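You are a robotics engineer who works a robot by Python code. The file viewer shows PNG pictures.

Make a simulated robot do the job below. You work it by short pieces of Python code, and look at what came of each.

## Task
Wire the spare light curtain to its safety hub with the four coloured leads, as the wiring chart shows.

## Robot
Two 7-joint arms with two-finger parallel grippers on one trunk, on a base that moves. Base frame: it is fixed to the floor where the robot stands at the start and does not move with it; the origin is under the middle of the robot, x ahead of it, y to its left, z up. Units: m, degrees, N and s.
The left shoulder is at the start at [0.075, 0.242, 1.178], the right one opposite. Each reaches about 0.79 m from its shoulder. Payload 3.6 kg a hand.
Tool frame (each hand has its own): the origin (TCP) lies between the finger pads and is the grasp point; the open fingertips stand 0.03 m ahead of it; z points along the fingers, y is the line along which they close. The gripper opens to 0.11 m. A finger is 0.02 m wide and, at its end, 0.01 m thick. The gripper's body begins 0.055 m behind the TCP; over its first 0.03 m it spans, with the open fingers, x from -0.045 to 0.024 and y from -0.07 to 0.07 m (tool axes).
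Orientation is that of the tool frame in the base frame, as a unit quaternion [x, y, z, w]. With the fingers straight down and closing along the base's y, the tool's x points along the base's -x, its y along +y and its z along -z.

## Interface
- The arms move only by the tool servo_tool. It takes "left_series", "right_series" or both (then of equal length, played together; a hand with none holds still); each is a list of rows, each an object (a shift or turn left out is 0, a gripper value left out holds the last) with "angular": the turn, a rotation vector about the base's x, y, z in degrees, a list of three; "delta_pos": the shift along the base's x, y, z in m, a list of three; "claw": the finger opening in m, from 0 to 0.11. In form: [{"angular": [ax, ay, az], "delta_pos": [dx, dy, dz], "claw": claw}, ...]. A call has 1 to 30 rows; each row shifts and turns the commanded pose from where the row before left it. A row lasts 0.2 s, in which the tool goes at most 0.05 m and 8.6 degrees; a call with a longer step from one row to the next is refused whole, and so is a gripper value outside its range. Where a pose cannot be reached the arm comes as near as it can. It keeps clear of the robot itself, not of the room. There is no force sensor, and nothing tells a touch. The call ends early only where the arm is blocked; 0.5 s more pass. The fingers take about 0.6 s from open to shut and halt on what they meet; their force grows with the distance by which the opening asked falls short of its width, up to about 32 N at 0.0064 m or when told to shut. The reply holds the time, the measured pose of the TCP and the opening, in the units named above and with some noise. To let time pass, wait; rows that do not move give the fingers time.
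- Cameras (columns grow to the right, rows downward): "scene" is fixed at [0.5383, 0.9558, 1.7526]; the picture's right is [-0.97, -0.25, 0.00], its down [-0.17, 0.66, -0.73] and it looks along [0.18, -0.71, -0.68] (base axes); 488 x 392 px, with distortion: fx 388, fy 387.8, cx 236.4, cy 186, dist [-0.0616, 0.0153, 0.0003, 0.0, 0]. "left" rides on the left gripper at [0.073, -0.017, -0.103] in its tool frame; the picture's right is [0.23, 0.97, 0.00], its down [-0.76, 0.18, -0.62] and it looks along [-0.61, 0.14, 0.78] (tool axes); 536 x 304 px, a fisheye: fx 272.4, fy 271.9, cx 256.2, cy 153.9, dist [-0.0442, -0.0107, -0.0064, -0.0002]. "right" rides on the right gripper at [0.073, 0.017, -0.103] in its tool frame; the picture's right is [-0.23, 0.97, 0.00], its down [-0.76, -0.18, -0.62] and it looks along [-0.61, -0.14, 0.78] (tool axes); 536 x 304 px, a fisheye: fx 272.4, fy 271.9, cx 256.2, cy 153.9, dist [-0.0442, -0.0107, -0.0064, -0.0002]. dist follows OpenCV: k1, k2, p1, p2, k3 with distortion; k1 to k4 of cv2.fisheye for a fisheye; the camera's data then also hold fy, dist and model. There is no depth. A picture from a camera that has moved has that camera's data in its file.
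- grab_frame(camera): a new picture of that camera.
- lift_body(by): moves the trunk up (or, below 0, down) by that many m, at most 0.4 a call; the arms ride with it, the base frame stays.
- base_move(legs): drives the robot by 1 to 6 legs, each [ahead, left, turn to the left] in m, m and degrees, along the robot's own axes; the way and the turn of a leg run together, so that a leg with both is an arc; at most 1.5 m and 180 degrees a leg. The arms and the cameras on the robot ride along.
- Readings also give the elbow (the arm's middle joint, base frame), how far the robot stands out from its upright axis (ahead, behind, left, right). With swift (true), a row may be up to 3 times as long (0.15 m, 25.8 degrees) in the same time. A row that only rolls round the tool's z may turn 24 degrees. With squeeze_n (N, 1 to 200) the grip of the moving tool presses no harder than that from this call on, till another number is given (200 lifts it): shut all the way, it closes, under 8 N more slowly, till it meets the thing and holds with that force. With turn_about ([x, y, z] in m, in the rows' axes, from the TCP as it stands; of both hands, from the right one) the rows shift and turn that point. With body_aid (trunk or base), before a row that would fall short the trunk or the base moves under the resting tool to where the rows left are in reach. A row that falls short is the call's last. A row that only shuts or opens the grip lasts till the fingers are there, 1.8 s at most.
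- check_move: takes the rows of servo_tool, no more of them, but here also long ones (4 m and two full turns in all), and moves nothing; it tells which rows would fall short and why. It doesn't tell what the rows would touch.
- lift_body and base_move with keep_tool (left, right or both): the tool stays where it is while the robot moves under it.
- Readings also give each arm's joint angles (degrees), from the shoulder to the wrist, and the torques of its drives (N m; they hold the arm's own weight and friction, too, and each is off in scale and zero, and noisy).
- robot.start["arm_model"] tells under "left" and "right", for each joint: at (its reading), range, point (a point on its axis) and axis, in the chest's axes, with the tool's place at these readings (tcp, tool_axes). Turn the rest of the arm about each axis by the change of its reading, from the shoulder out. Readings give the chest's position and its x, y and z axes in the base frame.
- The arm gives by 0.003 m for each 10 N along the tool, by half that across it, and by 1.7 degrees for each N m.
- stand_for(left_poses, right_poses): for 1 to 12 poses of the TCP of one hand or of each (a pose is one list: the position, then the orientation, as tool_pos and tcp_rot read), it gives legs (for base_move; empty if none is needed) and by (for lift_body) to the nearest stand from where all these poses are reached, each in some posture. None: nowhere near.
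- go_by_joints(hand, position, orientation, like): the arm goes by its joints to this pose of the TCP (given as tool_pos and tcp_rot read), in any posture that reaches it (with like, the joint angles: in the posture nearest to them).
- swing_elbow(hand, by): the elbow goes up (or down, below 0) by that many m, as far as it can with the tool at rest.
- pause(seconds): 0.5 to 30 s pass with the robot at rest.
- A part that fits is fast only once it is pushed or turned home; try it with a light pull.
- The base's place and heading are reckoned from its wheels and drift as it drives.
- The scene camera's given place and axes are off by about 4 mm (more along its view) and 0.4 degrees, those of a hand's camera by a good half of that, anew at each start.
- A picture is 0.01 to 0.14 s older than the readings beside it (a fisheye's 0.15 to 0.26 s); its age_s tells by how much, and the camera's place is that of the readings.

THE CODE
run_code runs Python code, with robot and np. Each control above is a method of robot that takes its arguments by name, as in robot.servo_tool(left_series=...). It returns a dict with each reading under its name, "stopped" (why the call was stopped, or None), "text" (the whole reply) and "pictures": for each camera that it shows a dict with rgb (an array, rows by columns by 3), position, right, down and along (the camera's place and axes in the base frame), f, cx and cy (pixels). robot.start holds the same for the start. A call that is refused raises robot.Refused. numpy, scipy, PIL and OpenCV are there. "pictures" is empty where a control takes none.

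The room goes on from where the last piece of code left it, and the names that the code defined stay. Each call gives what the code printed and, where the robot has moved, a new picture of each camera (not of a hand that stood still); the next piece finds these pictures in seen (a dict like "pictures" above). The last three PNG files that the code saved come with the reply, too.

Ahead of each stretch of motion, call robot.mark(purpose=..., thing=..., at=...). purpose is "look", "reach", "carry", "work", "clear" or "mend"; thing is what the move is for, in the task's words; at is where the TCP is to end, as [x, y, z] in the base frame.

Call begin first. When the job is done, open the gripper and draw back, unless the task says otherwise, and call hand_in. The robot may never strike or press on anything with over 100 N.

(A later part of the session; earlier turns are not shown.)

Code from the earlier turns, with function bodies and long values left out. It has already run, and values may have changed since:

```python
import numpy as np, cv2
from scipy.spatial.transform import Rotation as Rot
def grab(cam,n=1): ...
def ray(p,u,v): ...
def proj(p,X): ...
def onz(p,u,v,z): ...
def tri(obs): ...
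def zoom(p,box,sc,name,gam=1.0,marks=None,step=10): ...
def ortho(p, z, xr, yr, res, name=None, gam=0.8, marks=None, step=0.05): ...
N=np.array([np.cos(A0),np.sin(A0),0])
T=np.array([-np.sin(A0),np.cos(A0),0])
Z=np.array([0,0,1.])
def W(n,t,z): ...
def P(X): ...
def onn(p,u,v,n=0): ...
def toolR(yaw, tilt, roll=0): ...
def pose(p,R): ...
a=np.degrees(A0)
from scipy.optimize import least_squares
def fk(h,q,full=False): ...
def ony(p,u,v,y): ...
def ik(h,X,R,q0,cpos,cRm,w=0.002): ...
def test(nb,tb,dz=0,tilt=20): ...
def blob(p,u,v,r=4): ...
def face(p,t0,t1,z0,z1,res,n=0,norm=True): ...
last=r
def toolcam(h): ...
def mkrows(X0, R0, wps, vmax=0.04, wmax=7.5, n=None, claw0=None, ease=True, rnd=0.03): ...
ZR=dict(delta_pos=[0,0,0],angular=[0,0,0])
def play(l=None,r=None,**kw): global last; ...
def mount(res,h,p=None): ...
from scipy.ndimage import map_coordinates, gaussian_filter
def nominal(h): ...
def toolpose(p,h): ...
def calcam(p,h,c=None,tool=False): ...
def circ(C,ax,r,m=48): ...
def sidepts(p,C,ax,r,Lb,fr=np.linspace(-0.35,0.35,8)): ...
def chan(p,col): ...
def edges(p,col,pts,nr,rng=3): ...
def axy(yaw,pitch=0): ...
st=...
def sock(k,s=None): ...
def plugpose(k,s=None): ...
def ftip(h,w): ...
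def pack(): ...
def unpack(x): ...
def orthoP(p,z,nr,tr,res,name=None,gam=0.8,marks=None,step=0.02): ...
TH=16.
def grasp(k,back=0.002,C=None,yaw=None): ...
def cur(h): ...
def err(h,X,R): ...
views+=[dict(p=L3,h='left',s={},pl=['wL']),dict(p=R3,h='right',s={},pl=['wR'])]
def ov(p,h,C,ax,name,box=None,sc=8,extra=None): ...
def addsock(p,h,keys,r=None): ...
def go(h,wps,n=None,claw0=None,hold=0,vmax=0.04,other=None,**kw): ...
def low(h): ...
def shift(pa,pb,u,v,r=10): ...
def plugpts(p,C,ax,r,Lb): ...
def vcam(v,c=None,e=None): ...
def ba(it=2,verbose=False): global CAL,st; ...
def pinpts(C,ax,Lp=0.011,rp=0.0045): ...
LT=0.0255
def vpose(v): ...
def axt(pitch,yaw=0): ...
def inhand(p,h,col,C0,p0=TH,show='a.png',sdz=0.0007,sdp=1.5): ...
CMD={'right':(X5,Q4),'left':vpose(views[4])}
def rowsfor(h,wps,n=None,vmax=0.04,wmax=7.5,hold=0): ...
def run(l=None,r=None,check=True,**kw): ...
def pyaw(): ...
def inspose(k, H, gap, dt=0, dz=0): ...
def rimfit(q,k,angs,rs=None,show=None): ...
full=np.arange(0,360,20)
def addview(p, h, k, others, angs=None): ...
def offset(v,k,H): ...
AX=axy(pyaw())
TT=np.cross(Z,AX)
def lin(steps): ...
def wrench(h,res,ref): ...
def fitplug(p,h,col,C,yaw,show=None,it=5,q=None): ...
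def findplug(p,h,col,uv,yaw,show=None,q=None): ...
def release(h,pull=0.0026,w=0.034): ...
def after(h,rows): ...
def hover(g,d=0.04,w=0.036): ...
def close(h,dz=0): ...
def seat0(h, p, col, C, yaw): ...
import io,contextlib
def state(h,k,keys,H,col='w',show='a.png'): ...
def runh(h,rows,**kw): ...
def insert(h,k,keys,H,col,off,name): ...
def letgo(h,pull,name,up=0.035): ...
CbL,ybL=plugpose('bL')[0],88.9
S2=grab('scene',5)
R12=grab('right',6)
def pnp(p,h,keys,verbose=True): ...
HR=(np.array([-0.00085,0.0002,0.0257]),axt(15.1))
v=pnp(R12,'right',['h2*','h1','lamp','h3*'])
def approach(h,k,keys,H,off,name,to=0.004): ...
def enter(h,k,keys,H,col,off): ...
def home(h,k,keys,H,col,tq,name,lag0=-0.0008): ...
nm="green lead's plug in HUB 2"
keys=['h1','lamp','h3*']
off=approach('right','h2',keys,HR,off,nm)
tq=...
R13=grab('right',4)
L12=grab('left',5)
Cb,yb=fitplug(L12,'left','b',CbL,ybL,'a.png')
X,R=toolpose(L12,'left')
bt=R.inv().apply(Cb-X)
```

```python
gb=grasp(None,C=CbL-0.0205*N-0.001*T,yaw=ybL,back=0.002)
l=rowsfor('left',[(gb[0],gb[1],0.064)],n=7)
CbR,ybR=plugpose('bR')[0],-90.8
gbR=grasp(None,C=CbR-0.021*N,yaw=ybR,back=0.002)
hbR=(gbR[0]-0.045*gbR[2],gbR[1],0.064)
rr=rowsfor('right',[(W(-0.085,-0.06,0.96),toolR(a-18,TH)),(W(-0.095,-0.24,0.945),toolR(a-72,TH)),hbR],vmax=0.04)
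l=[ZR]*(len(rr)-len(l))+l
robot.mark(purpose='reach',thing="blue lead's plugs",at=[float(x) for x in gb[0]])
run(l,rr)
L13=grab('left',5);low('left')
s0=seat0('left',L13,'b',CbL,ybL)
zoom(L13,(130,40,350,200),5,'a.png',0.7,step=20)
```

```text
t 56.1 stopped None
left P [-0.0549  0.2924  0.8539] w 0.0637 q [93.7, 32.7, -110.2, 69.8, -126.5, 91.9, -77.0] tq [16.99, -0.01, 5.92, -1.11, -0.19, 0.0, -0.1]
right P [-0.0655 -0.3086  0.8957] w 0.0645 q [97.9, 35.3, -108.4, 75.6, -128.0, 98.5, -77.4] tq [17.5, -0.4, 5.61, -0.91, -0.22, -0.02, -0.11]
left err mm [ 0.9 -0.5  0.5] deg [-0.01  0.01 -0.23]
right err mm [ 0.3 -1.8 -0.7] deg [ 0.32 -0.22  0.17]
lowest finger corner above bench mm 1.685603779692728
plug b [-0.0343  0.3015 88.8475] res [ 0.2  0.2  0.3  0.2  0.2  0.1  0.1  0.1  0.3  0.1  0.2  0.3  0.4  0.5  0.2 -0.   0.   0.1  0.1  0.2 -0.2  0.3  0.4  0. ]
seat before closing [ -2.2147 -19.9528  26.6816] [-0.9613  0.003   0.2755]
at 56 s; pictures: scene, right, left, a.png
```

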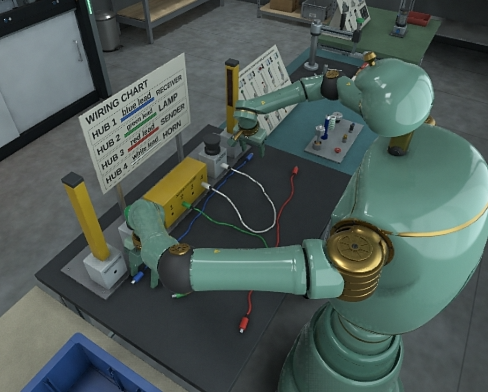

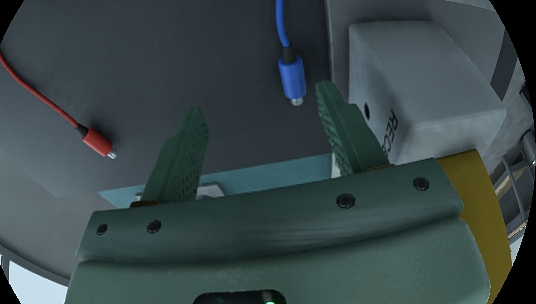

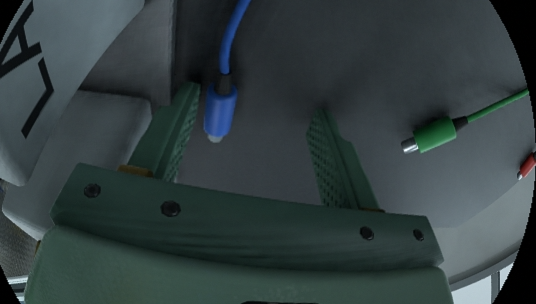

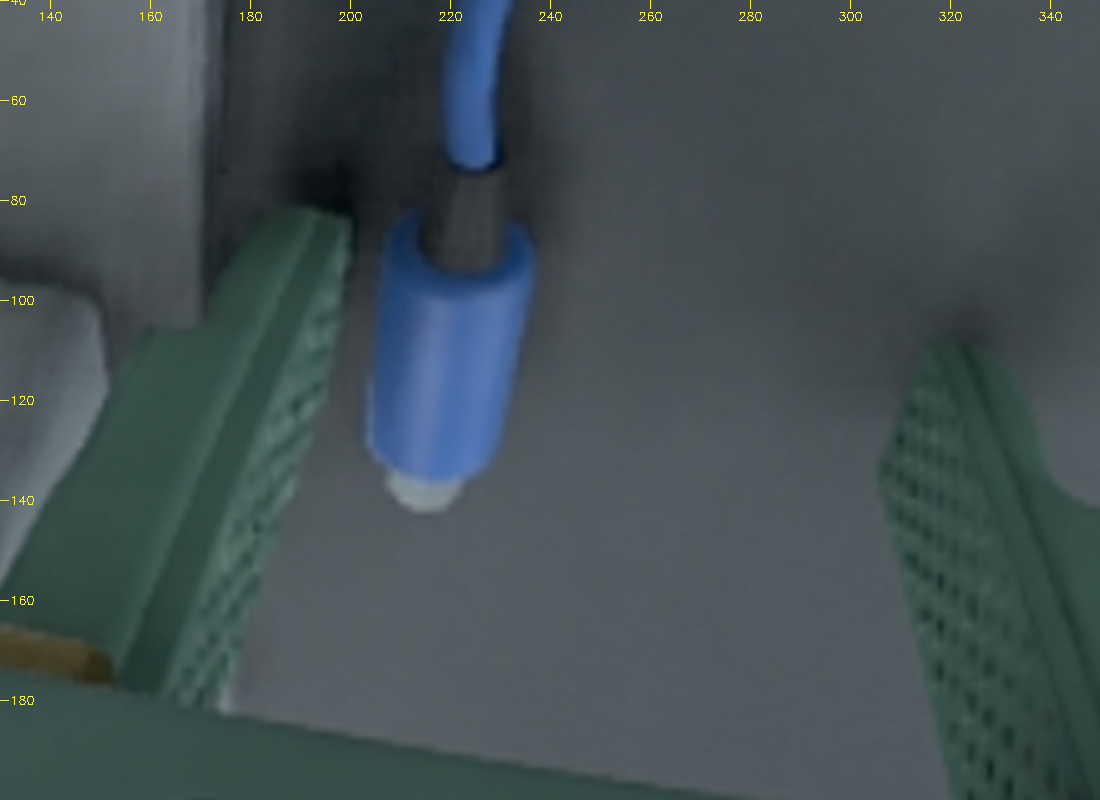

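```python
def sweepclose(h,dz=0):
    rows=[dict(delta_pos=[0,0,float(dz) if i==0 else 0],angular=[0,0,0],claw=w) for i,w in enumerate((0.052,0.04,0.028,0.016,0.0))]
    runh(h,rows,check=False)
sweepclose('left',-0.0003)
L14=grab('left',5)
HL=inhand(L14,'left','b',s0[0]-[0,0,0.0003],s0[1],show='a.png')
R14=grab('right',5)
CbR2,ybR2=findplug(R14,'right','b',(292,78),-90,'b.png')
```

```text
t 58.1 stopped None
left P [-0.0556  0.2919  0.853 ] w 0.0146 q [93.7, 32.8, -110.3, 70.2, -126.7, 91.9, -76.6] tq [17.66, 0.27, 5.96, -0.71, -0.16, 0.14, -0.1]
left err mm [-0.7 -1.2 -0.5] deg [-0.   -0.04 -0.17]
in hand [-4.11 -0.27 26.39 14.96  0.13] res [ 0.   0.3  0.2  0.  -0.2 -0.1  0.   0.  -0.1 -0.1 -0.1  0.4 -0.2 -0.4]
plug b [ -0.0412  -0.3279 -90.7332] res [ 0.1  0.   0.1 -0.   0.   0.2  0.1  0.1 -0.   0.   0.1  0.1  0.1 -0.   0.1  0.   0.  -0.1 -0.1 -0.  -0.1  0.2 -0.  -0.3]
at 58 s; pictures: scene, left, a.png, b.png
```

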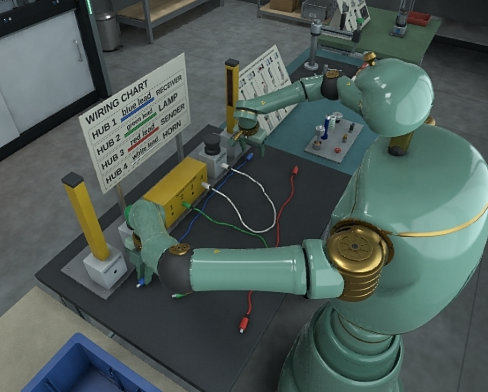

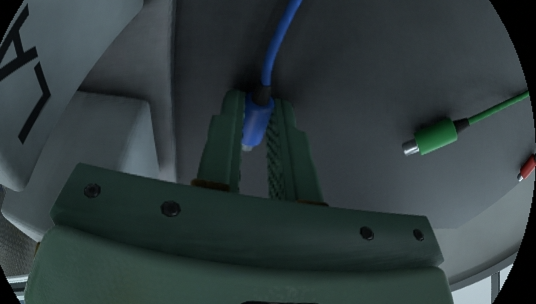

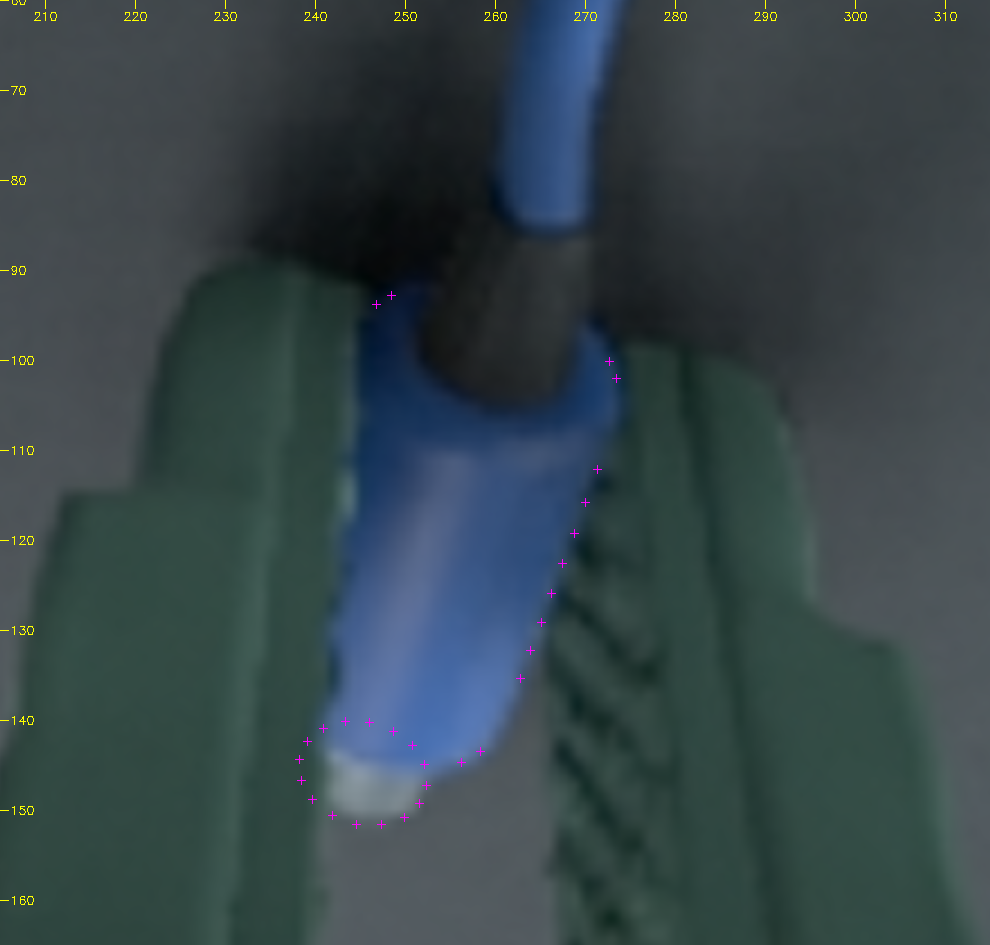

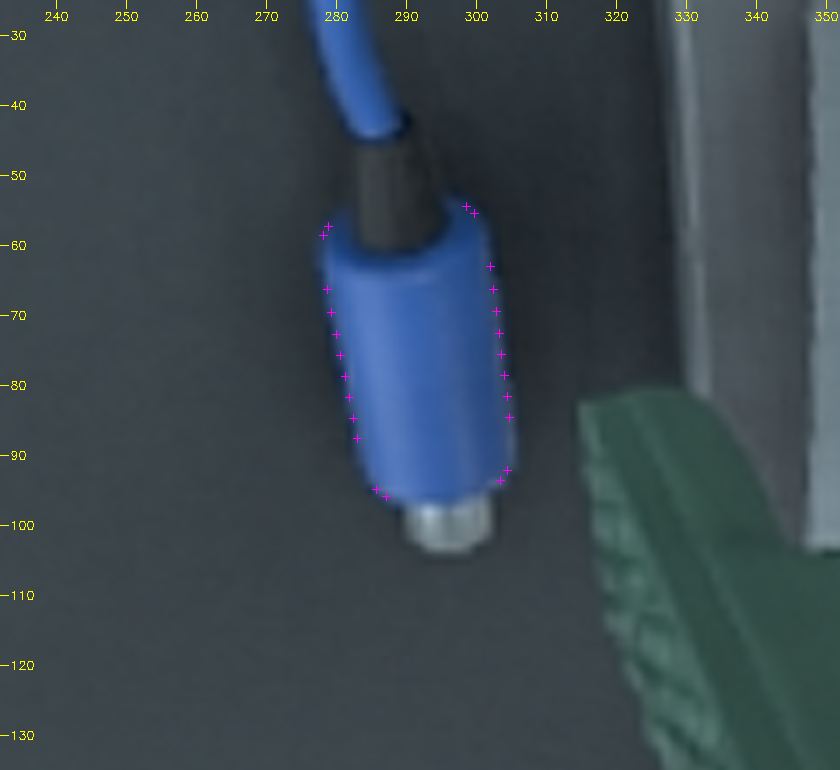

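```python
HL=inhand(L14,'left','b',np.array([-0.004,0,0.0269]),16,show=None)
v=pnp(R14,'right',['pR']);q=vcam(v)
CbR2,ybR2=fitplug(R14,'right','b',CbR2,ybR2,q=q)
print('pose-CMD',(P(vpose(v)[0])-P(CMD['right'][0]))*1000,'face n',P(sock('pR')))
for uv in((350,26),(348,100),(326,10),(330,70)): print(uv,P(onz(q,*uv,0.83)))
zoom(R14,(300,10,420,180),6,'a.png',0.7,proj(q,circ(sock('pR'),AX,0.0049,12)))
```

```text
in hand [-4.39 -0.19 26.87 14.7   0.11] res [ 0.   0.3  0.2 -0.  -0.2 -0.1  0.   0.  -0.1 -0.2 -0.2  0.3 -0.2 -0.4]
pnp e [-1.1  0.1 -0.2] [ 0.  0. -0.] res [-0.01  0.  ]
plug b [ -0.0423  -0.328  -90.7348] res [ 0.1  0.1  0.1 -0.   0.   0.2  0.1  0.1 -0.   0.   0.1  0.1  0.1 -0.   0.2  0.   0.1 -0.1 -0.1  0.  -0.   0.2  0.  -0.3]
pose-CMD [-0.8081 -1.6333 -0.9498] face n [-0.004  -0.3294  0.87  ]
(350, 26) [-0.0002 -0.2941  0.83  ]
(348, 100) [-0.0021 -0.3603  0.83  ]
(326, 10) [-0.0148 -0.2806  0.83  ]
(330, 70) [-0.0156 -0.3277  0.83  ]
at 58 s; pictures: a.png
```

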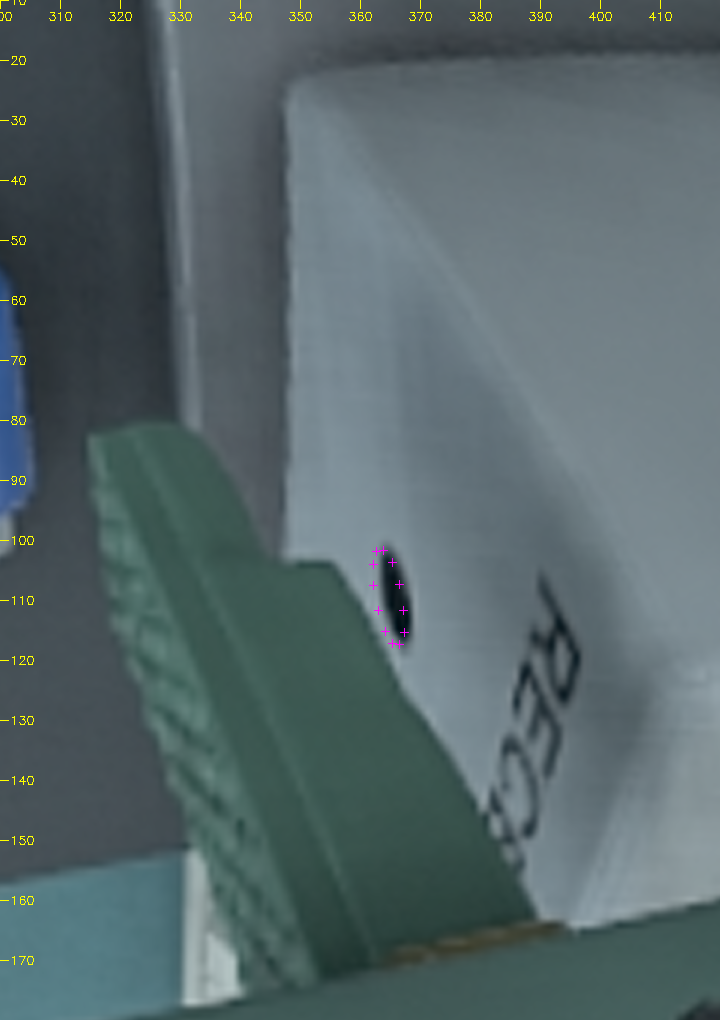

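```python
gbR=grasp(None,C=CbR2-0.0205*N+0.001*T+0.0003*Z,yaw=ybR2,back=0.001)
robot.mark(purpose='reach',thing="blue lead's right plug",at=[float(x) for x in gbR[0]])
run(None,rowsfor('right',[(gbR[0],gbR[1],0.064)],n=6))
R15=grab('right',5);low('right')
s0=seat0('right',R15,'b',CbR2,ybR2)
if 0.018<s0[0][1]<0.0235 and 0.0245<s0[0][2]<0.0275:
    sweepclose('right',0)
    R16=grab('right',5)
    HR=inhand(R16,'right','b',s0[0]+[-0.001,0,0.0003],s0[1],show='a.png')
```

```text
t 59.5 stopped None
right P [-0.0639 -0.3201  0.8519] w 0.0645 q [92.7, 34.5, -108.2, 71.2, -128.3, 93.1, -77.0] tq [17.96, 0.42, 5.58, -0.54, -0.25, 0.01, -0.06]
right err mm [-1.2  0.1 -1. ] deg [ 0.35 -0.16  0.19]
lowest finger corner above bench mm 0.5384029603802063
plug b [ -0.0428  -0.3253 -90.7441] res [0.1 0.2 0.3 0.4 0.2 0.4 0.2 0.2 0.4 0.4 0.1 0.2 0.1 0.3 0.2 0.3 0.5 0.4 0.4 0.5 0.2 0.4 0.4 0.2]
seat before closing [ 0.5734 21.2198 25.4139] [-0.9631 -0.0034  0.2692]
t 62.1 stopped None
right P [-0.0638 -0.3199  0.8521] w 0.0147 q [92.7, 34.4, -108.2, 70.9, -128.2, 93.2, -77.2] tq [17.37, 0.8, 5.08, -0.58, -0.16, 0.11, -0.08]
right err mm [-1.1  0.2 -0.8] deg [ 0.39 -0.02  0.18]
in hand [ 2.46  0.1  25.58 15.02  0.36] res [-0.2 -0.3  0.  -0.1  0.2  0.2  0.2  0.  -0.2 -0.2 -0.4 -0.1 -0.1 -0.3]
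at 62 s; pictures: scene, right, a.png
```

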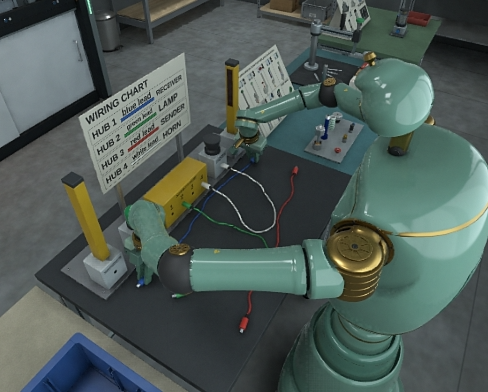

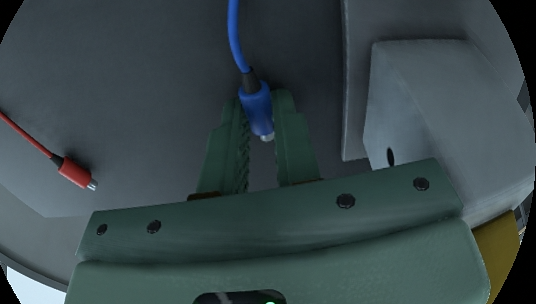

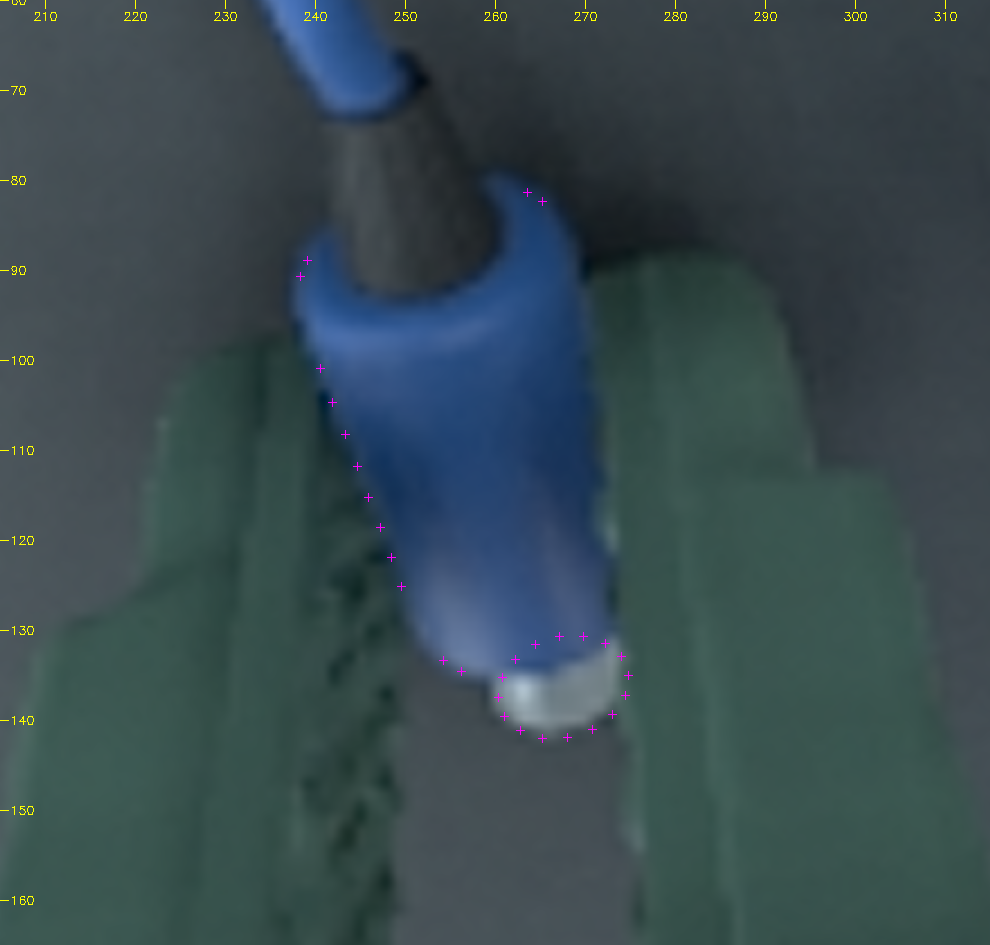

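```python
HR=inhand(R16,'right','b',np.array([0.0025,0,0.0251]),15.6,show=None)
HL=(HL[0],axt(15.2));HR=(HR[0],axt(15.4))
preL=inspose('h1',HL,0.014);preR=inspose('pR',HR,0.014)
X,R=CMD['left']
l=rowsfor('left',[(X+0.035*Z-0.015*N-0.02*T,Rot.from_euler('z',-8,degrees=True)*R),(W(-0.09,0.15,0.91),toolR(a+25,TH)),(inspose('h1',HL,0.026)[0]+0.003*T,preL[1]),preL],n=18)
X,R=CMD['right']
rr=rowsfor('right',[(X+0.03*Z-0.012*N+0.008*T,Rot.from_euler('z',8,degrees=True)*R),(W(-0.09,-0.32,0.90),toolR(a-35,TH)),(inspose('pR',HR,0.026)[0],Rot.from_euler('z',-5,degrees=True)*preR[1]),preR],n=18)
robot.mark(purpose='carry',thing="blue lead's plugs to HUB 1 and RECEIVER",at=[float(x) for x in preL[0]])
run(l,rr)
L15=grab('left',6);R17=grab('right',6)
HL2=inhand(L15,'left','b',HL[0],15.2,show='a.png');HR2=inhand(R17,'right','b',HR[0],15.4,show='b.png')
```

```text
in hand [ 2.77  0.2  25.03 15.24  0.34] res [-0.1 -0.2  0.  -0.1  0.2  0.2  0.2  0.  -0.2 -0.1 -0.4 -0.1 -0.  -0.1]
t 66.2 stopped None
left P [-0.0487  0.0859  0.8957] w 0.0147 q [99.7, 19.4, -110.3, 80.5, -120.9, 74.6, -135.4] tq [17.54, 0.42, 6.45, -0.68, -0.33, -0.24, -0.03]
right P [-0.0482 -0.3298  0.8935] w 0.0147 q [100.7, 47.8, -111.9, 84.4, -115.4, 67.6, -158.1] tq [16.73, -0.01, 6.19, -0.96, -0.05, -0.27, -0.13]
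left err mm [ 1.1 -0.7  0.4] deg [-0.16  0.35 -0.16]
right err mm [-2.3 -0.2  0.1] deg [0.27 0.15 0.3 ]
in hand [-4.48 -0.35 26.9  14.53 -0.07] res [-0.2  0.1  0.   0.1  0.1  0.2  0.1 -0.1 -0.1 -0.2 -0.1  0.1 -0.2 -0.5]
in hand [ 2.79  0.32 25.15 15.38  0.1 ] res [ 0.1 -0.2  0.1  0.  -0.2  0.1  0.2  0.1 -0.1  0.  -0.3  0.   0.2 -0. ]
at 66 s; pictures: scene, right, left, a.png, b.png
```

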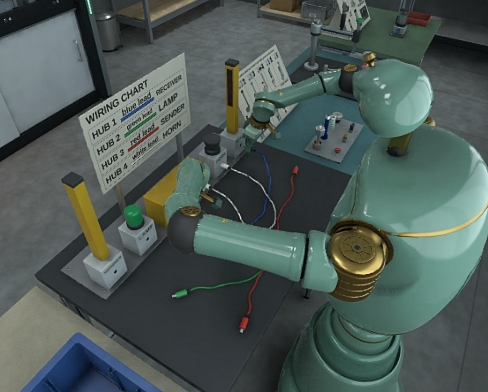

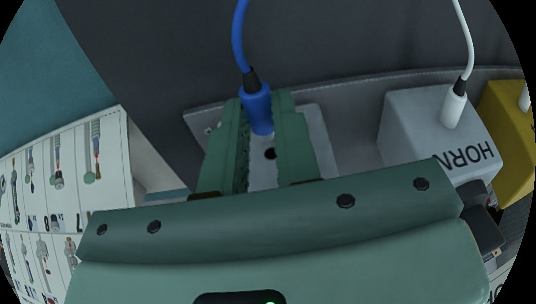

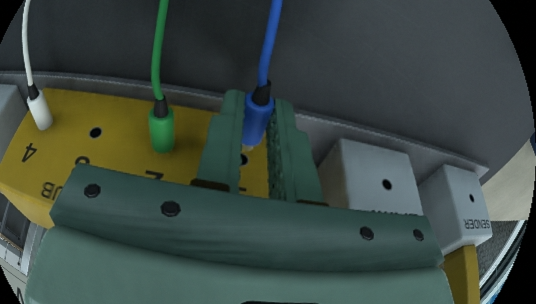

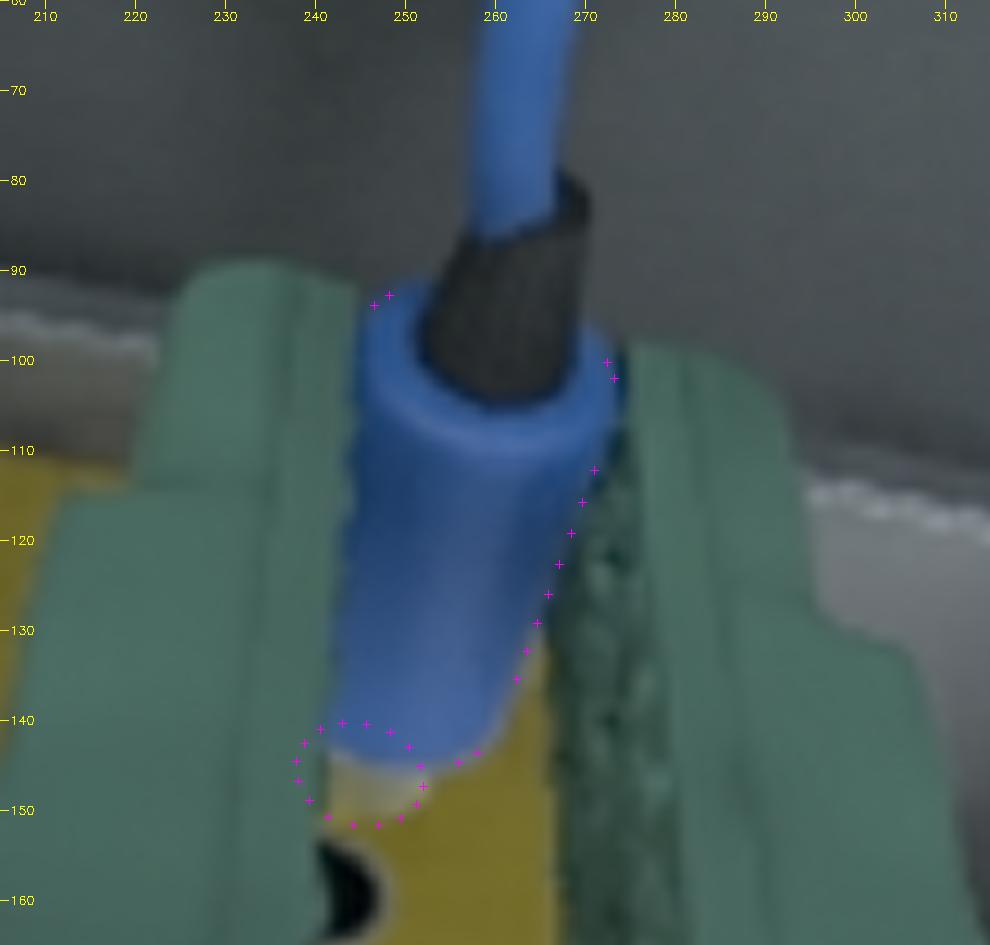

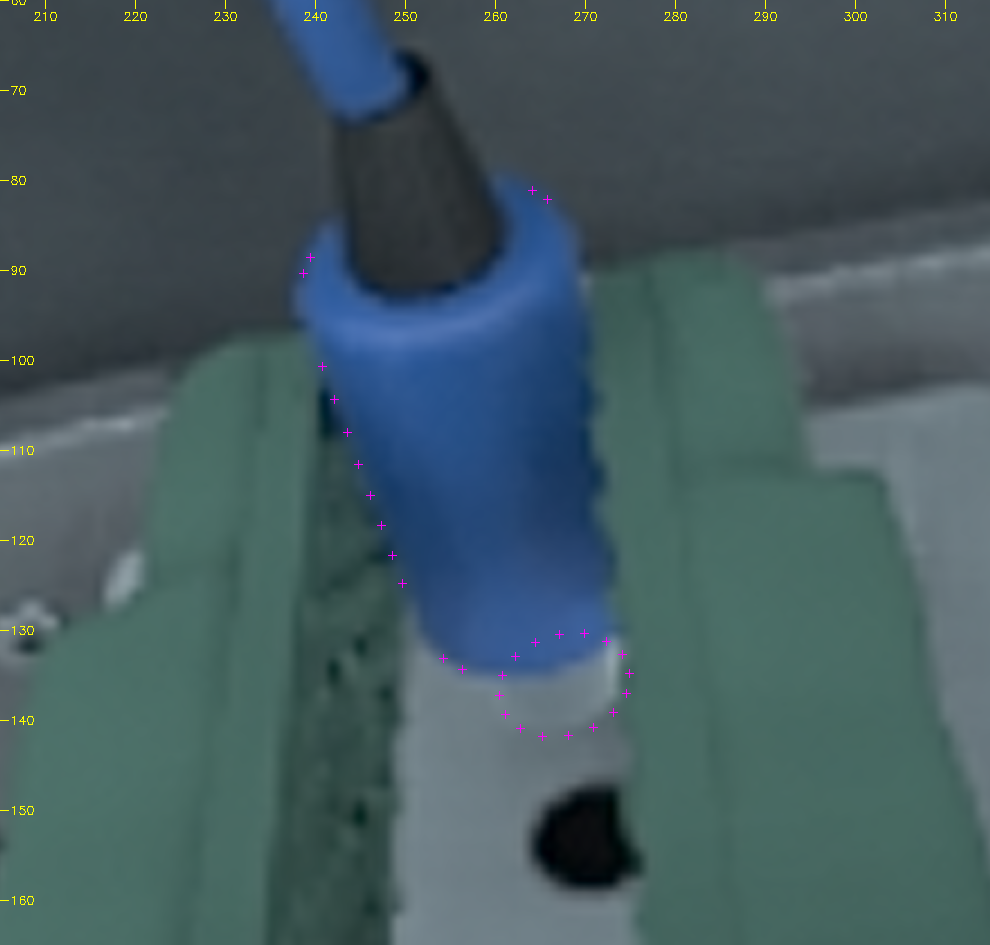

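```python
def home(h,k,keys,H,col,tq,name,push=0.0175):
    runh(h,lin([(push*f,0,0) for f in(0.23,0.23,0.23,0.19,0.12)]),check=False)
    wrench(h,last,tq)
    dep,lag,H2=state(h,k,keys,H,col,'b.png')
    if dep<0.0106: print('NOT HOME');return None
    back=-lag[0]+0.0032+max(0,dep-0.0112)
    robot.mark(purpose='work',thing='light pull on '+name,at=[float(x) for x in CMD[h][0]-back*AX])
    runh(h,lin([(-back*f,0,0) for f in(0.35,0.35,0.2,0.1)]),check=False)
    wrench(h,last,tq)
    dep2,lag,H2=state(h,k,keys,H,col,'c.png')
    print('depth under pull',dep2);return lag
HL=(np.array([-0.0044,-0.0002,0.0269]),axt(14.9))
nm="blue lead's plug in HUB 1";keys=['h3','lamp','pL']
v=pnp(L15,'left',keys);X,R=vpose(v);e=sock('h1')-X-R.apply(HL[0]+LT*HL[1]);off=np.array([e@AX,e@TT,e[2]]);print(off*1000)
print('h1 check');rimfit(vcam(v),'h1',np.arange(-70,71,10),0.0048)
off=approach('left','h1',keys,HL,off,nm)
tq=None
if np.abs(off[1:]).max()<0.0015: tq=enter('left','h1',keys,HL,'b',off)
if tq: lag=home('left','h1',keys,HL,'b',tq,nm)
```

```text
pnp e [-2.   2.   0.7] [0.   0.   0.03] res [-0.   -0.01 -0.01  0.04  0.07 -0.04]
[15.48   -0.4077 -1.086 ]
h1 check
h1 rim dt,dz,r mm [-0.24  0.08  4.78] uv [240.   158.99] rms 0.19
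t 67.1 stopped None
left P [-0.0383  0.0869  0.8938] w 0.0147 q [99.1, 18.3, -110.0, 76.9, -119.7, 74.2, -137.7] tq [18.35, -0.34, 6.52, -1.11, -0.29, -0.08, -0.04]
left err mm [ 0.4  0.6 -0.4] deg [-0.16  0.3  -0.2 ]
pnp e [-1.7  0.6  2.4] [ 0.01 -0.    0.05] res [-0.01  0.03 -0.04 -0.04  0.13  0.03]
socket - tip [ 4.03 -0.06 -0.9 ] pose-CMD [-1.4  0.7  2. ]
t 68.1 stopped None
left P [-0.0298  0.0859  0.894 ] w 0.0146 q [98.7, 16.9, -109.7, 73.4, -118.3, 74.3, -140.4] tq [19.22, 0.13, 7.19, -2.68, -1.09, -0.97, -0.1]
left err mm [-2.4  0.   0.8] deg [ 0.04  0.72 -0.  ]
force by hand (n,t,z) N [ 6.  -1.  -1.1] res [-0.37  0.14  0.17 -0.13  0.02  0.01 -0.06]
pnp e [-1.4  0.6  1. ] [ 0.04 -0.01 -0.03] res [-0.01 -0.04  0.03 -0.01 -0.01  0.08]
in hand [-4.58 -0.32 26.86 13.73 -0.07] res [-0.1  0.1  0.1  0.   0.   0.3  0.1 -0.1 -0.2 -0.2 -0.1  0.2 -0.3 -0.8]
>>> socket - tip mm [-3.45  0.59 -0.15]
pose-CMD mm [-3.94  0.13  1.88] [ 0.08  0.7  -0.03]
t 69.2 stopped None
left P [-0.0229  0.0862  0.8943] w 0.0147 q [98.0, 14.9, -109.4, 68.0, -115.5, 75.3, -144.9] tq [25.54, 2.6, 8.67, -9.25, -4.65, -4.87, -0.11]
left err mm [-12.3   1.5   1.8] deg [0.4  1.95 0.05]
force by hand (n,t,z) N [31.3 -2.7 -4.4] res [-0.05 -0.04  0.03 -0.27  0.08 -0.   -0.07]
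pnp e [-0.6 -0.9  0.8] [ 0.07 -0.02 -0.06] res [ 0.   -0.08 -0.03  0.05  0.02  0.06]
in hand [-4.59 -0.26 26.89 13.81 -0.04] res [-0.1  0.2  0.1  0.1 -0.1  0.1  0.2 -0.  -0.2 -0.2 -0.1  0.5 -0.4 -0.9]
>>> socket - tip mm [-11.68   0.35   0.02]
pose-CMD mm [-12.66   0.28   2.58] [ 0.48  1.93 -0.01]
t 70.4 stopped None
left P [-0.0234  0.0857  0.894 ] w 0.0146 q [98.6, 16.9, -109.8, 73.1, -118.8, 73.5, -139.9] tq [16.0, -0.55, 5.25, 1.04, 0.76, 0.67, -0.05]
left err mm [2.3 0.5 0.8] deg [-0.29 -0.13 -0.11]
force by hand (n,t,z) N [-5.7 -0.1 -1.9] res [ 0.47  0.65 -0.2   0.34  0.04 -0.1  -0.01]
pnp e [ 0.3 -0.2  0.6] [ 0.05 -0.02 -0.01] res [ 0.02 -0.03 -0.05  0.    0.07  0.06]
in hand [-4.43 -0.29 26.85 13.75 -0.12] res [-0.2  0.2  0.1  0.  -0.1  0.2  0.2 -0.  -0.4 -0.1 -0.1  0.3 -0.5 -0.6]
>>> socket - tip mm [-11.43   0.33  -0.17]
pose-CMD mm [2.64 0.46 1.34] [-0.24 -0.15 -0.13]
depth under pull 0.011430771655027218
at 70 s; pictures: scene, left, a.png, b.png, c.png
```

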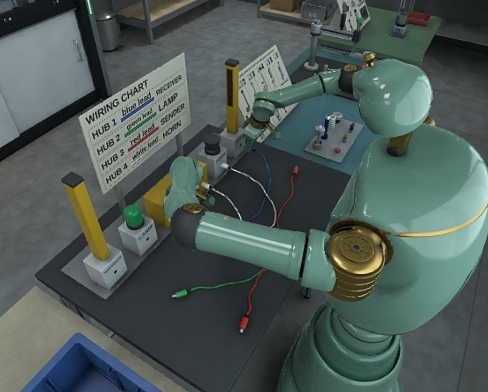

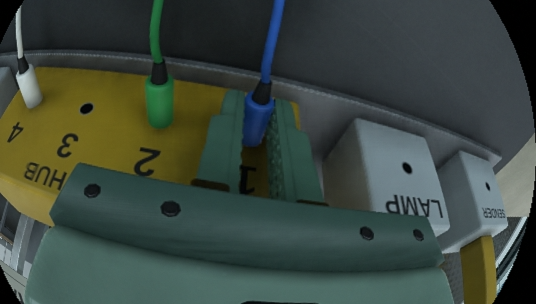

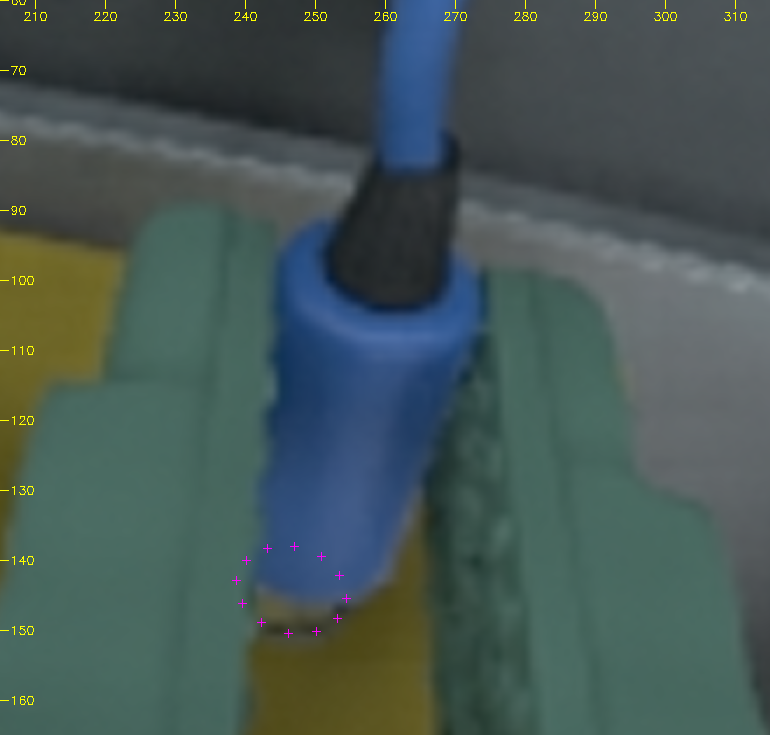

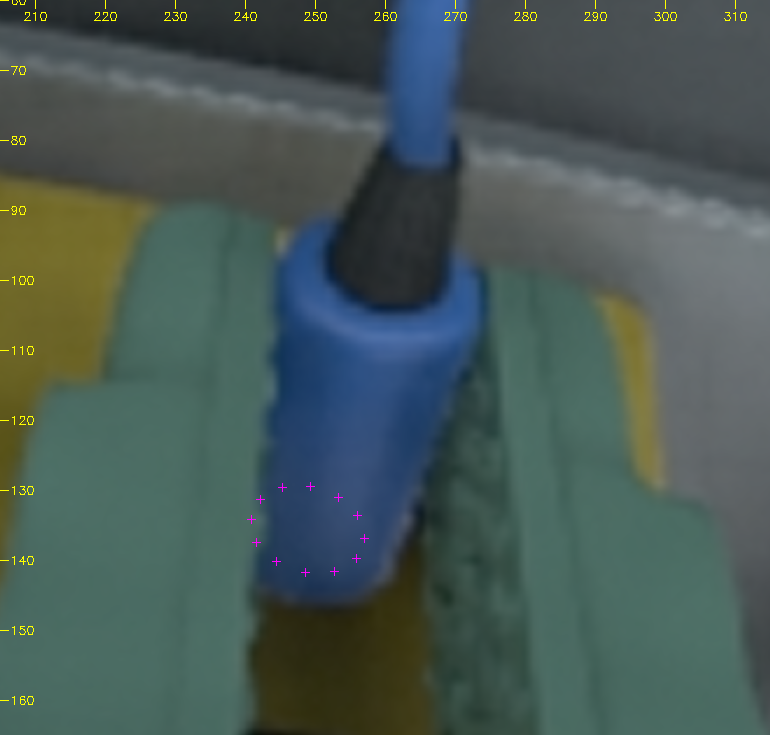

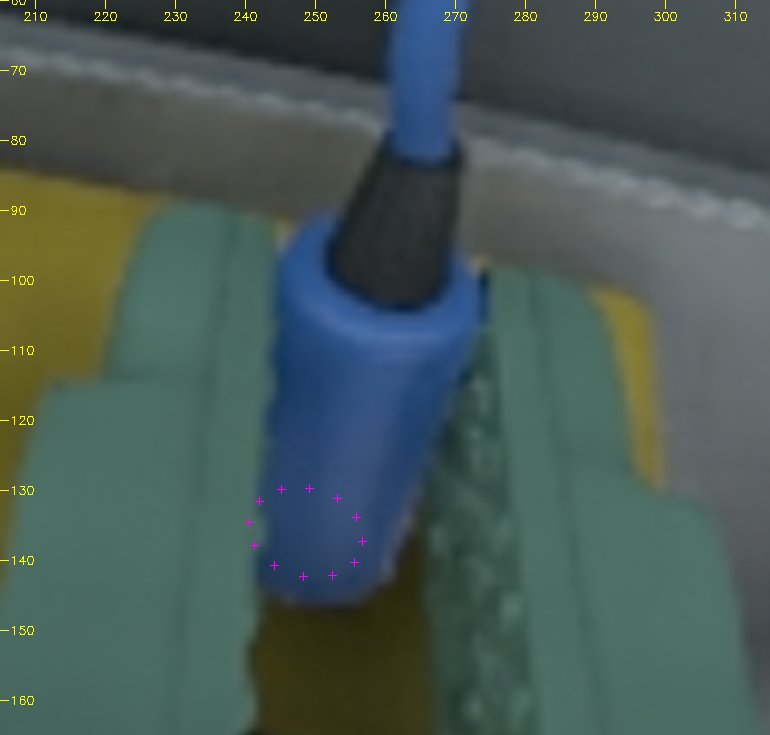

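```python
Cg,yg=findplug(L14,'left','g',(435,134),62,None)
S3=grab('scene',4)
print('scene green',P(onz(S3,180,294,0.836)),'before',P(onz(S2,181.5,293,0.836)))
letgo('left',0.003,nm)
L16=grab('left',4);zoom(L16,(90,0,400,170),4,'b.png',0.7,step=20)
zoom(S3,(160,240,300,340),8,'a.png',0.8)
```

```text
plug g [-0.1726  0.282  53.1971] res [ 0.1  0.2  0.2  0.2  0.2  0.3  0.3  0.4  0.3  0.2  0.5  0.3  0.4  0.3  0.   0.1 -0.2 -0.6 -1.  -0.5 -0.5 -1.1 -0.8 -0.3]
scene green [-0.1787  0.2815  0.836 ] before [-0.1803  0.2769  0.836 ]
t 72.4 stopped None
left P [-0.0314  0.0873  0.9264] w 0.0335 q [102.6, 18.3, -109.5, 76.8, -117.2, 76.8, -140.5] tq [17.58, -0.29, 6.46, -1.12, -0.26, -0.16, -0.05]
left err mm [0.5 1.7 0.4] deg [-0.1   0.29 -0.2 ]
at 72 s; pictures: scene, left, b.png, a.png
```

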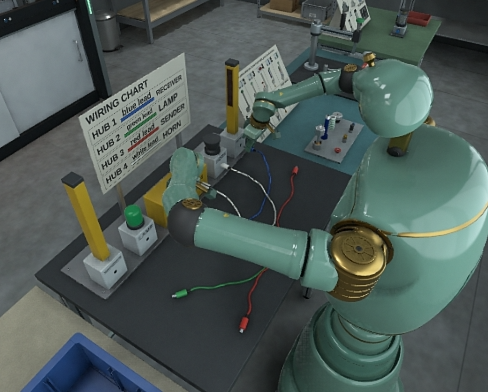

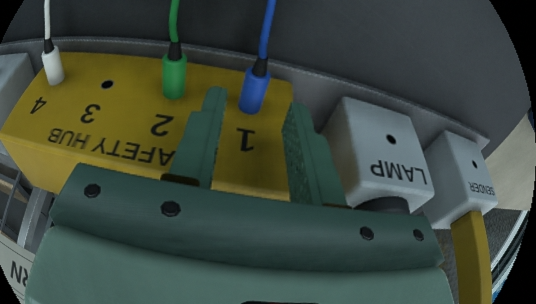

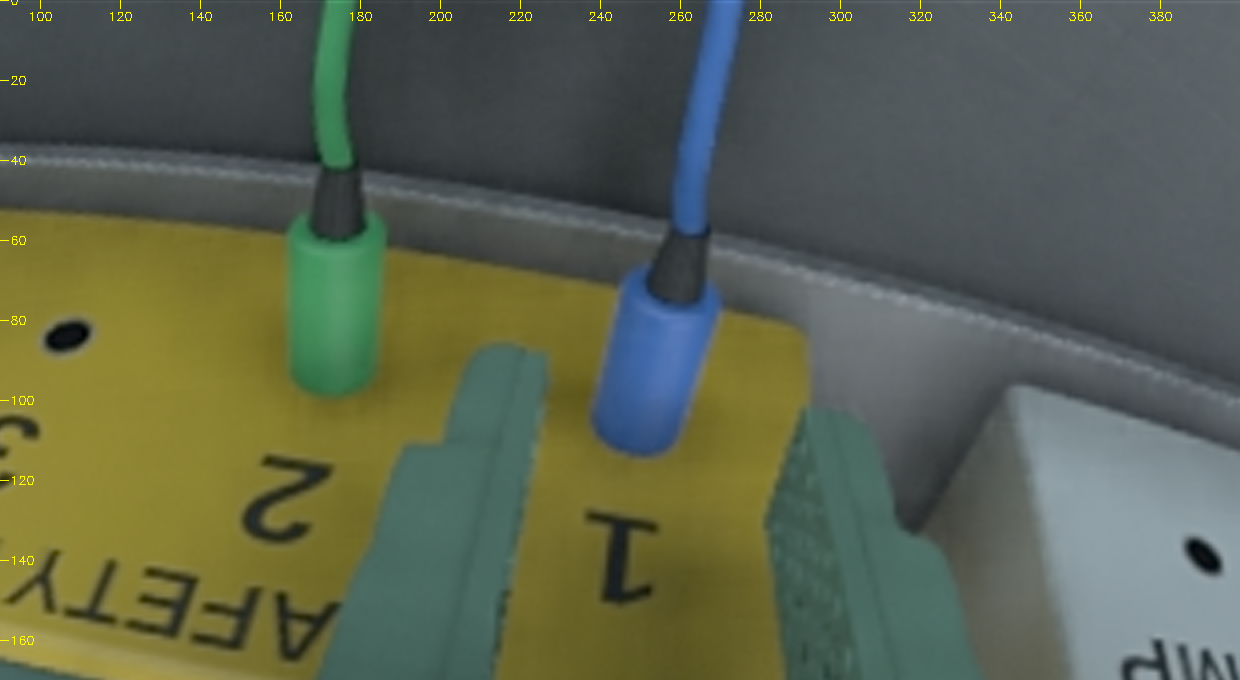

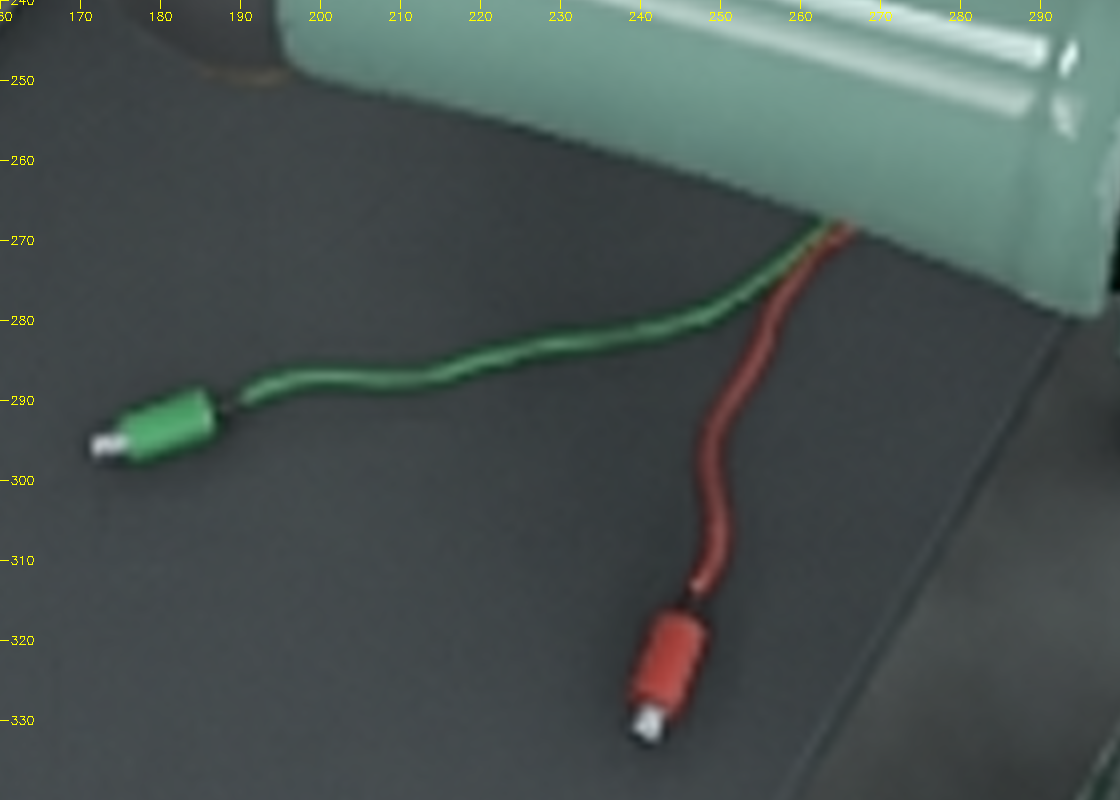

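```python
Cg=W(-0.171,0.286,st['zc']);yg=52
gg=grasp(None,C=Cg,yaw=yg,back=0.003)
robot.mark(purpose='reach',thing="green lead's free plug",at=[float(x) for x in gg[0]])
run(rowsfor('left',[(W(-0.09,0.16,0.94),toolR(a+20,TH)),hover(gg)],vmax=0.035),None)
COL=dict(horn='w',h4='w',h2='g',h1='b',pR='b',lamp='g',pL='r',h3='r')
def pnp(p,h,keys,verbose=True,ref=None):
    # keys: free socket 'k', half hidden socket 'k*', seated plug 'k#'; ref: (view,[(point,normal,radius px)]) patches
    v=dict(p=p,h=h,s={},pl=[],e=np.zeros(6));q=vcam(v)
    halfs=np.arange(100,265,10) if h=='right' else np.arange(-85,86,10)
    G=p['rgb'].mean(2);PT=[]
    if ref:
        qr=vcam(ref[0]);Gr=ref[0]['p']['rgb'].mean(2)
        for X,nn,rad in ref[1]:
            u0,v0=proj(qr,X);pts=[];val=[]
            for du in range(-rad,rad+1):
                for dv in range(-rad,rad+1):
                    d_=ray(qr,round(u0)+du,round(v0)+dv);pts.append(qr['position']+d_*((X-qr['position'])@nn)/(d_@nn));val.append(Gr[round(v0)+dv,round(u0)+du])
            PT.append((X,np.array(pts),np.array(val)))
    for it in range(3):
        PE=[];TP=[]
        with contextlib.redirect_stdout(io.StringIO()):
            for o in keys:
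                if o.endswith('*'): v['s'][o[:-1]]=rimfit(q,o[:-1],halfs,0.0048)
                elif o.endswith('#'):
                    C=sock(o[:-1])-0.0143*AX;pts,nr=plugpts(q,C,AX,0.0079,0.0279);k_=np.r_[0:16,20:24];PE.append((pts[k_],edges(q,COL[o[:-1]],pts[k_],nr[k_],3)))
                else: v['s'][o]=rimfit(q,o,full,0.0049)
        for X,pts,val in PT:
            uv=proj(q,pts);z=lambda x:(lambda b:(b-b.mean())/b.std())(map_coordinates(G,[uv[:,1]+x[1],uv[:,0]+x[0]],order=1))-(val-val.mean())/val.std()
            best=min(([i,j] for i in range(-4,5) for j in range(-4,5)),key=lambda x:(z(x)**2).sum()) if it==0 else [0,0]
            s_=least_squares(z,np.array(best)+0.01,diff_step=None,x_scale=1);TP.append((X,proj(q,X)+s_.x))
        def f(e):
            qq=vcam(v,None,e)
            return np.concatenate([(proj(qq,sock(k))-uv)/0.1 for k,uv in v['s'].items()]+[(proj(qq,X)-uv)/0.15 for X,uv in TP]+[((proj(qq,pts)-E[0])*E[1]).sum(1)/0.6 for pts,E in PE]+[e[:3]/0.0008,e[3:]/0.0007])
        sol=least_squares(f,np.zeros(6),x_scale=0.001,loss='soft_l1',f_scale=2);v['e']=sol.x;q=vcam(v)
    print('pnp e',np.round(sol.x[:3]*1000,1),np.round(np.degrees(sol.x[3:]),2),'res(sd)',np.round(sol.fun[:-6],1))
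    return v
R18=grab('right',6)
v18=pnp(R18,'right',['pR*','horn#'])
HR=(np.array([0.00278,0.00025,0.0251]),axt(15.3))
off=offset(v18,'pR',HR)
q=vcam(v18)
zoom(R18,(170,60,520,200),3.6,'a.png',0.7,proj(q,np.vstack([circ(sock('pR'),AX,0.0049,12),plugpts(q,sock('horn')-0.0143*AX,AX,0.0079,0.0279)[0]])),step=20)
```

```text
t 75.1 stopped None
left P [-0.1838  0.2698  0.8923] w 0.0354 q [105.1, 52.2, -117.4, 118.5, -139.1, 91.4, -83.6] tq [12.47, -1.04, 6.27, -0.03, -0.2, 0.02, -0.1]
left err mm [-0.6  3.   0. ] deg [-0.25  0.17 -0.15]
pnp e [ 0.7  0.8 -0.3] [ 0.02 -0.   -0.01] res(sd) [ 0.  -0.4  0.5  0.5  0.3  0.2  0.2 -0.   0.  -0.1 -0.6 -0.1 -0.6  0.1  0.1  0.2  1.5  3.4 -0.7 -4.5  0.3 -0.2]
socket - tip: gap,t,z mm [14.91 -1.11  0.76] plug yaw,pitch err 0.2 -0.05 pose-CMD [-0.8  0.9 -0.6]
at 75 s; pictures: scene, left, a.png
```

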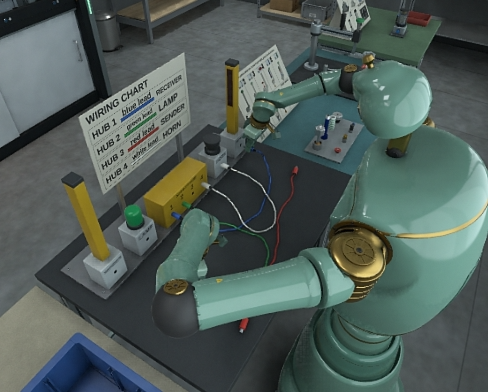

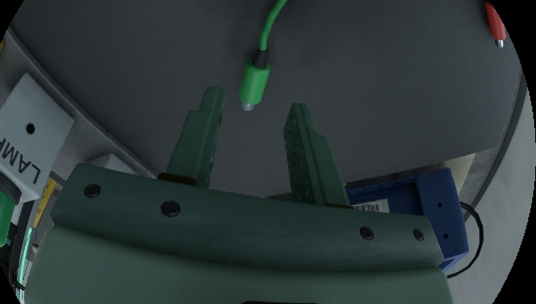

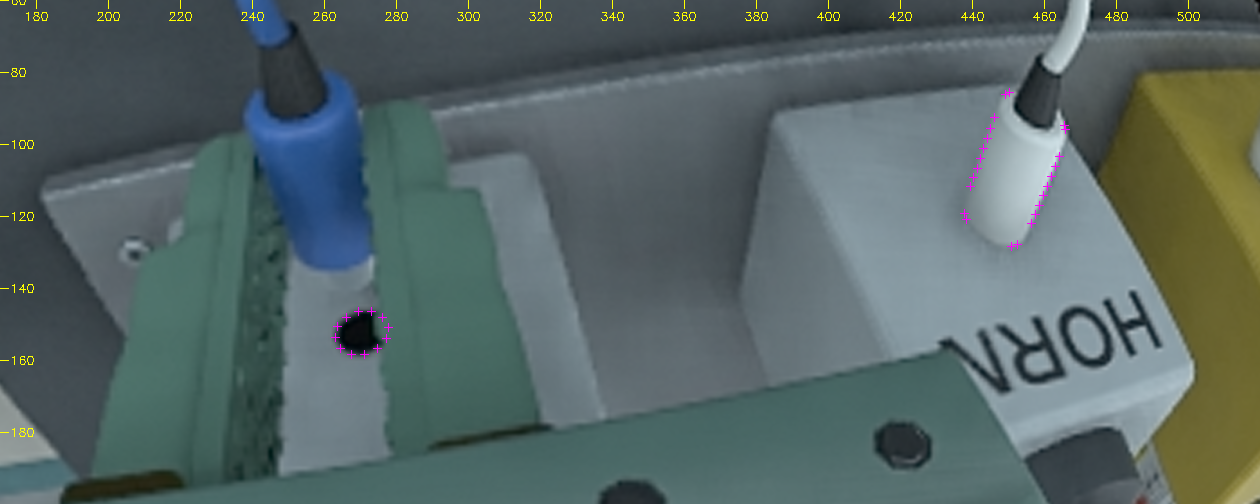

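```python
def onface(q,u,v):
    d_=ray(q,u,v);S=sock('horn');return q['position']+d_*((S-q['position'])@AX)/(d_@AX)
q=vcam(v18)
XO=onface(q,474,153);XR=onface(q,460,157)
v18=pnp(R18,'right',['pR*','horn#'],ref=(views[3],[(XO,AX,7),(XR,AX,7)]))
off=offset(v18,'pR',HR)
q=vcam(v18)
REF=(v18,[(onface(q,476,152),AX,8),(onface(q,387,94),AX,6),(onz(q,185,114,0.828),Z,6)])
_pnp=pnp
def withref(ref):
    global pnp
    pnp=lambda p,h,keys,verbose=True: _pnp(p,h,keys,ref=ref)
withref(REF)
```

```text
pnp e [ 0.8  0.7 -0.3] [ 0.03 -0.   -0.02] res(sd) [ 0.1 -0.6  0.2  0.3  0.1  0.3  0.5  0.5  0.3  0.2  0.2  0.   0.1 -0.   4.2 -0.2 -0.6  0.1  0.1  0.1  1.4  3.4 -0.5 -4.4  0.4 -0.1]
socket - tip: gap,t,z mm [14.86 -1.11  0.79] plug yaw,pitch err 0.2 -0.05 pose-CMD [-0.8  0.8 -0.7]
at 75 s; pictures: none, as the robot has not moved
```

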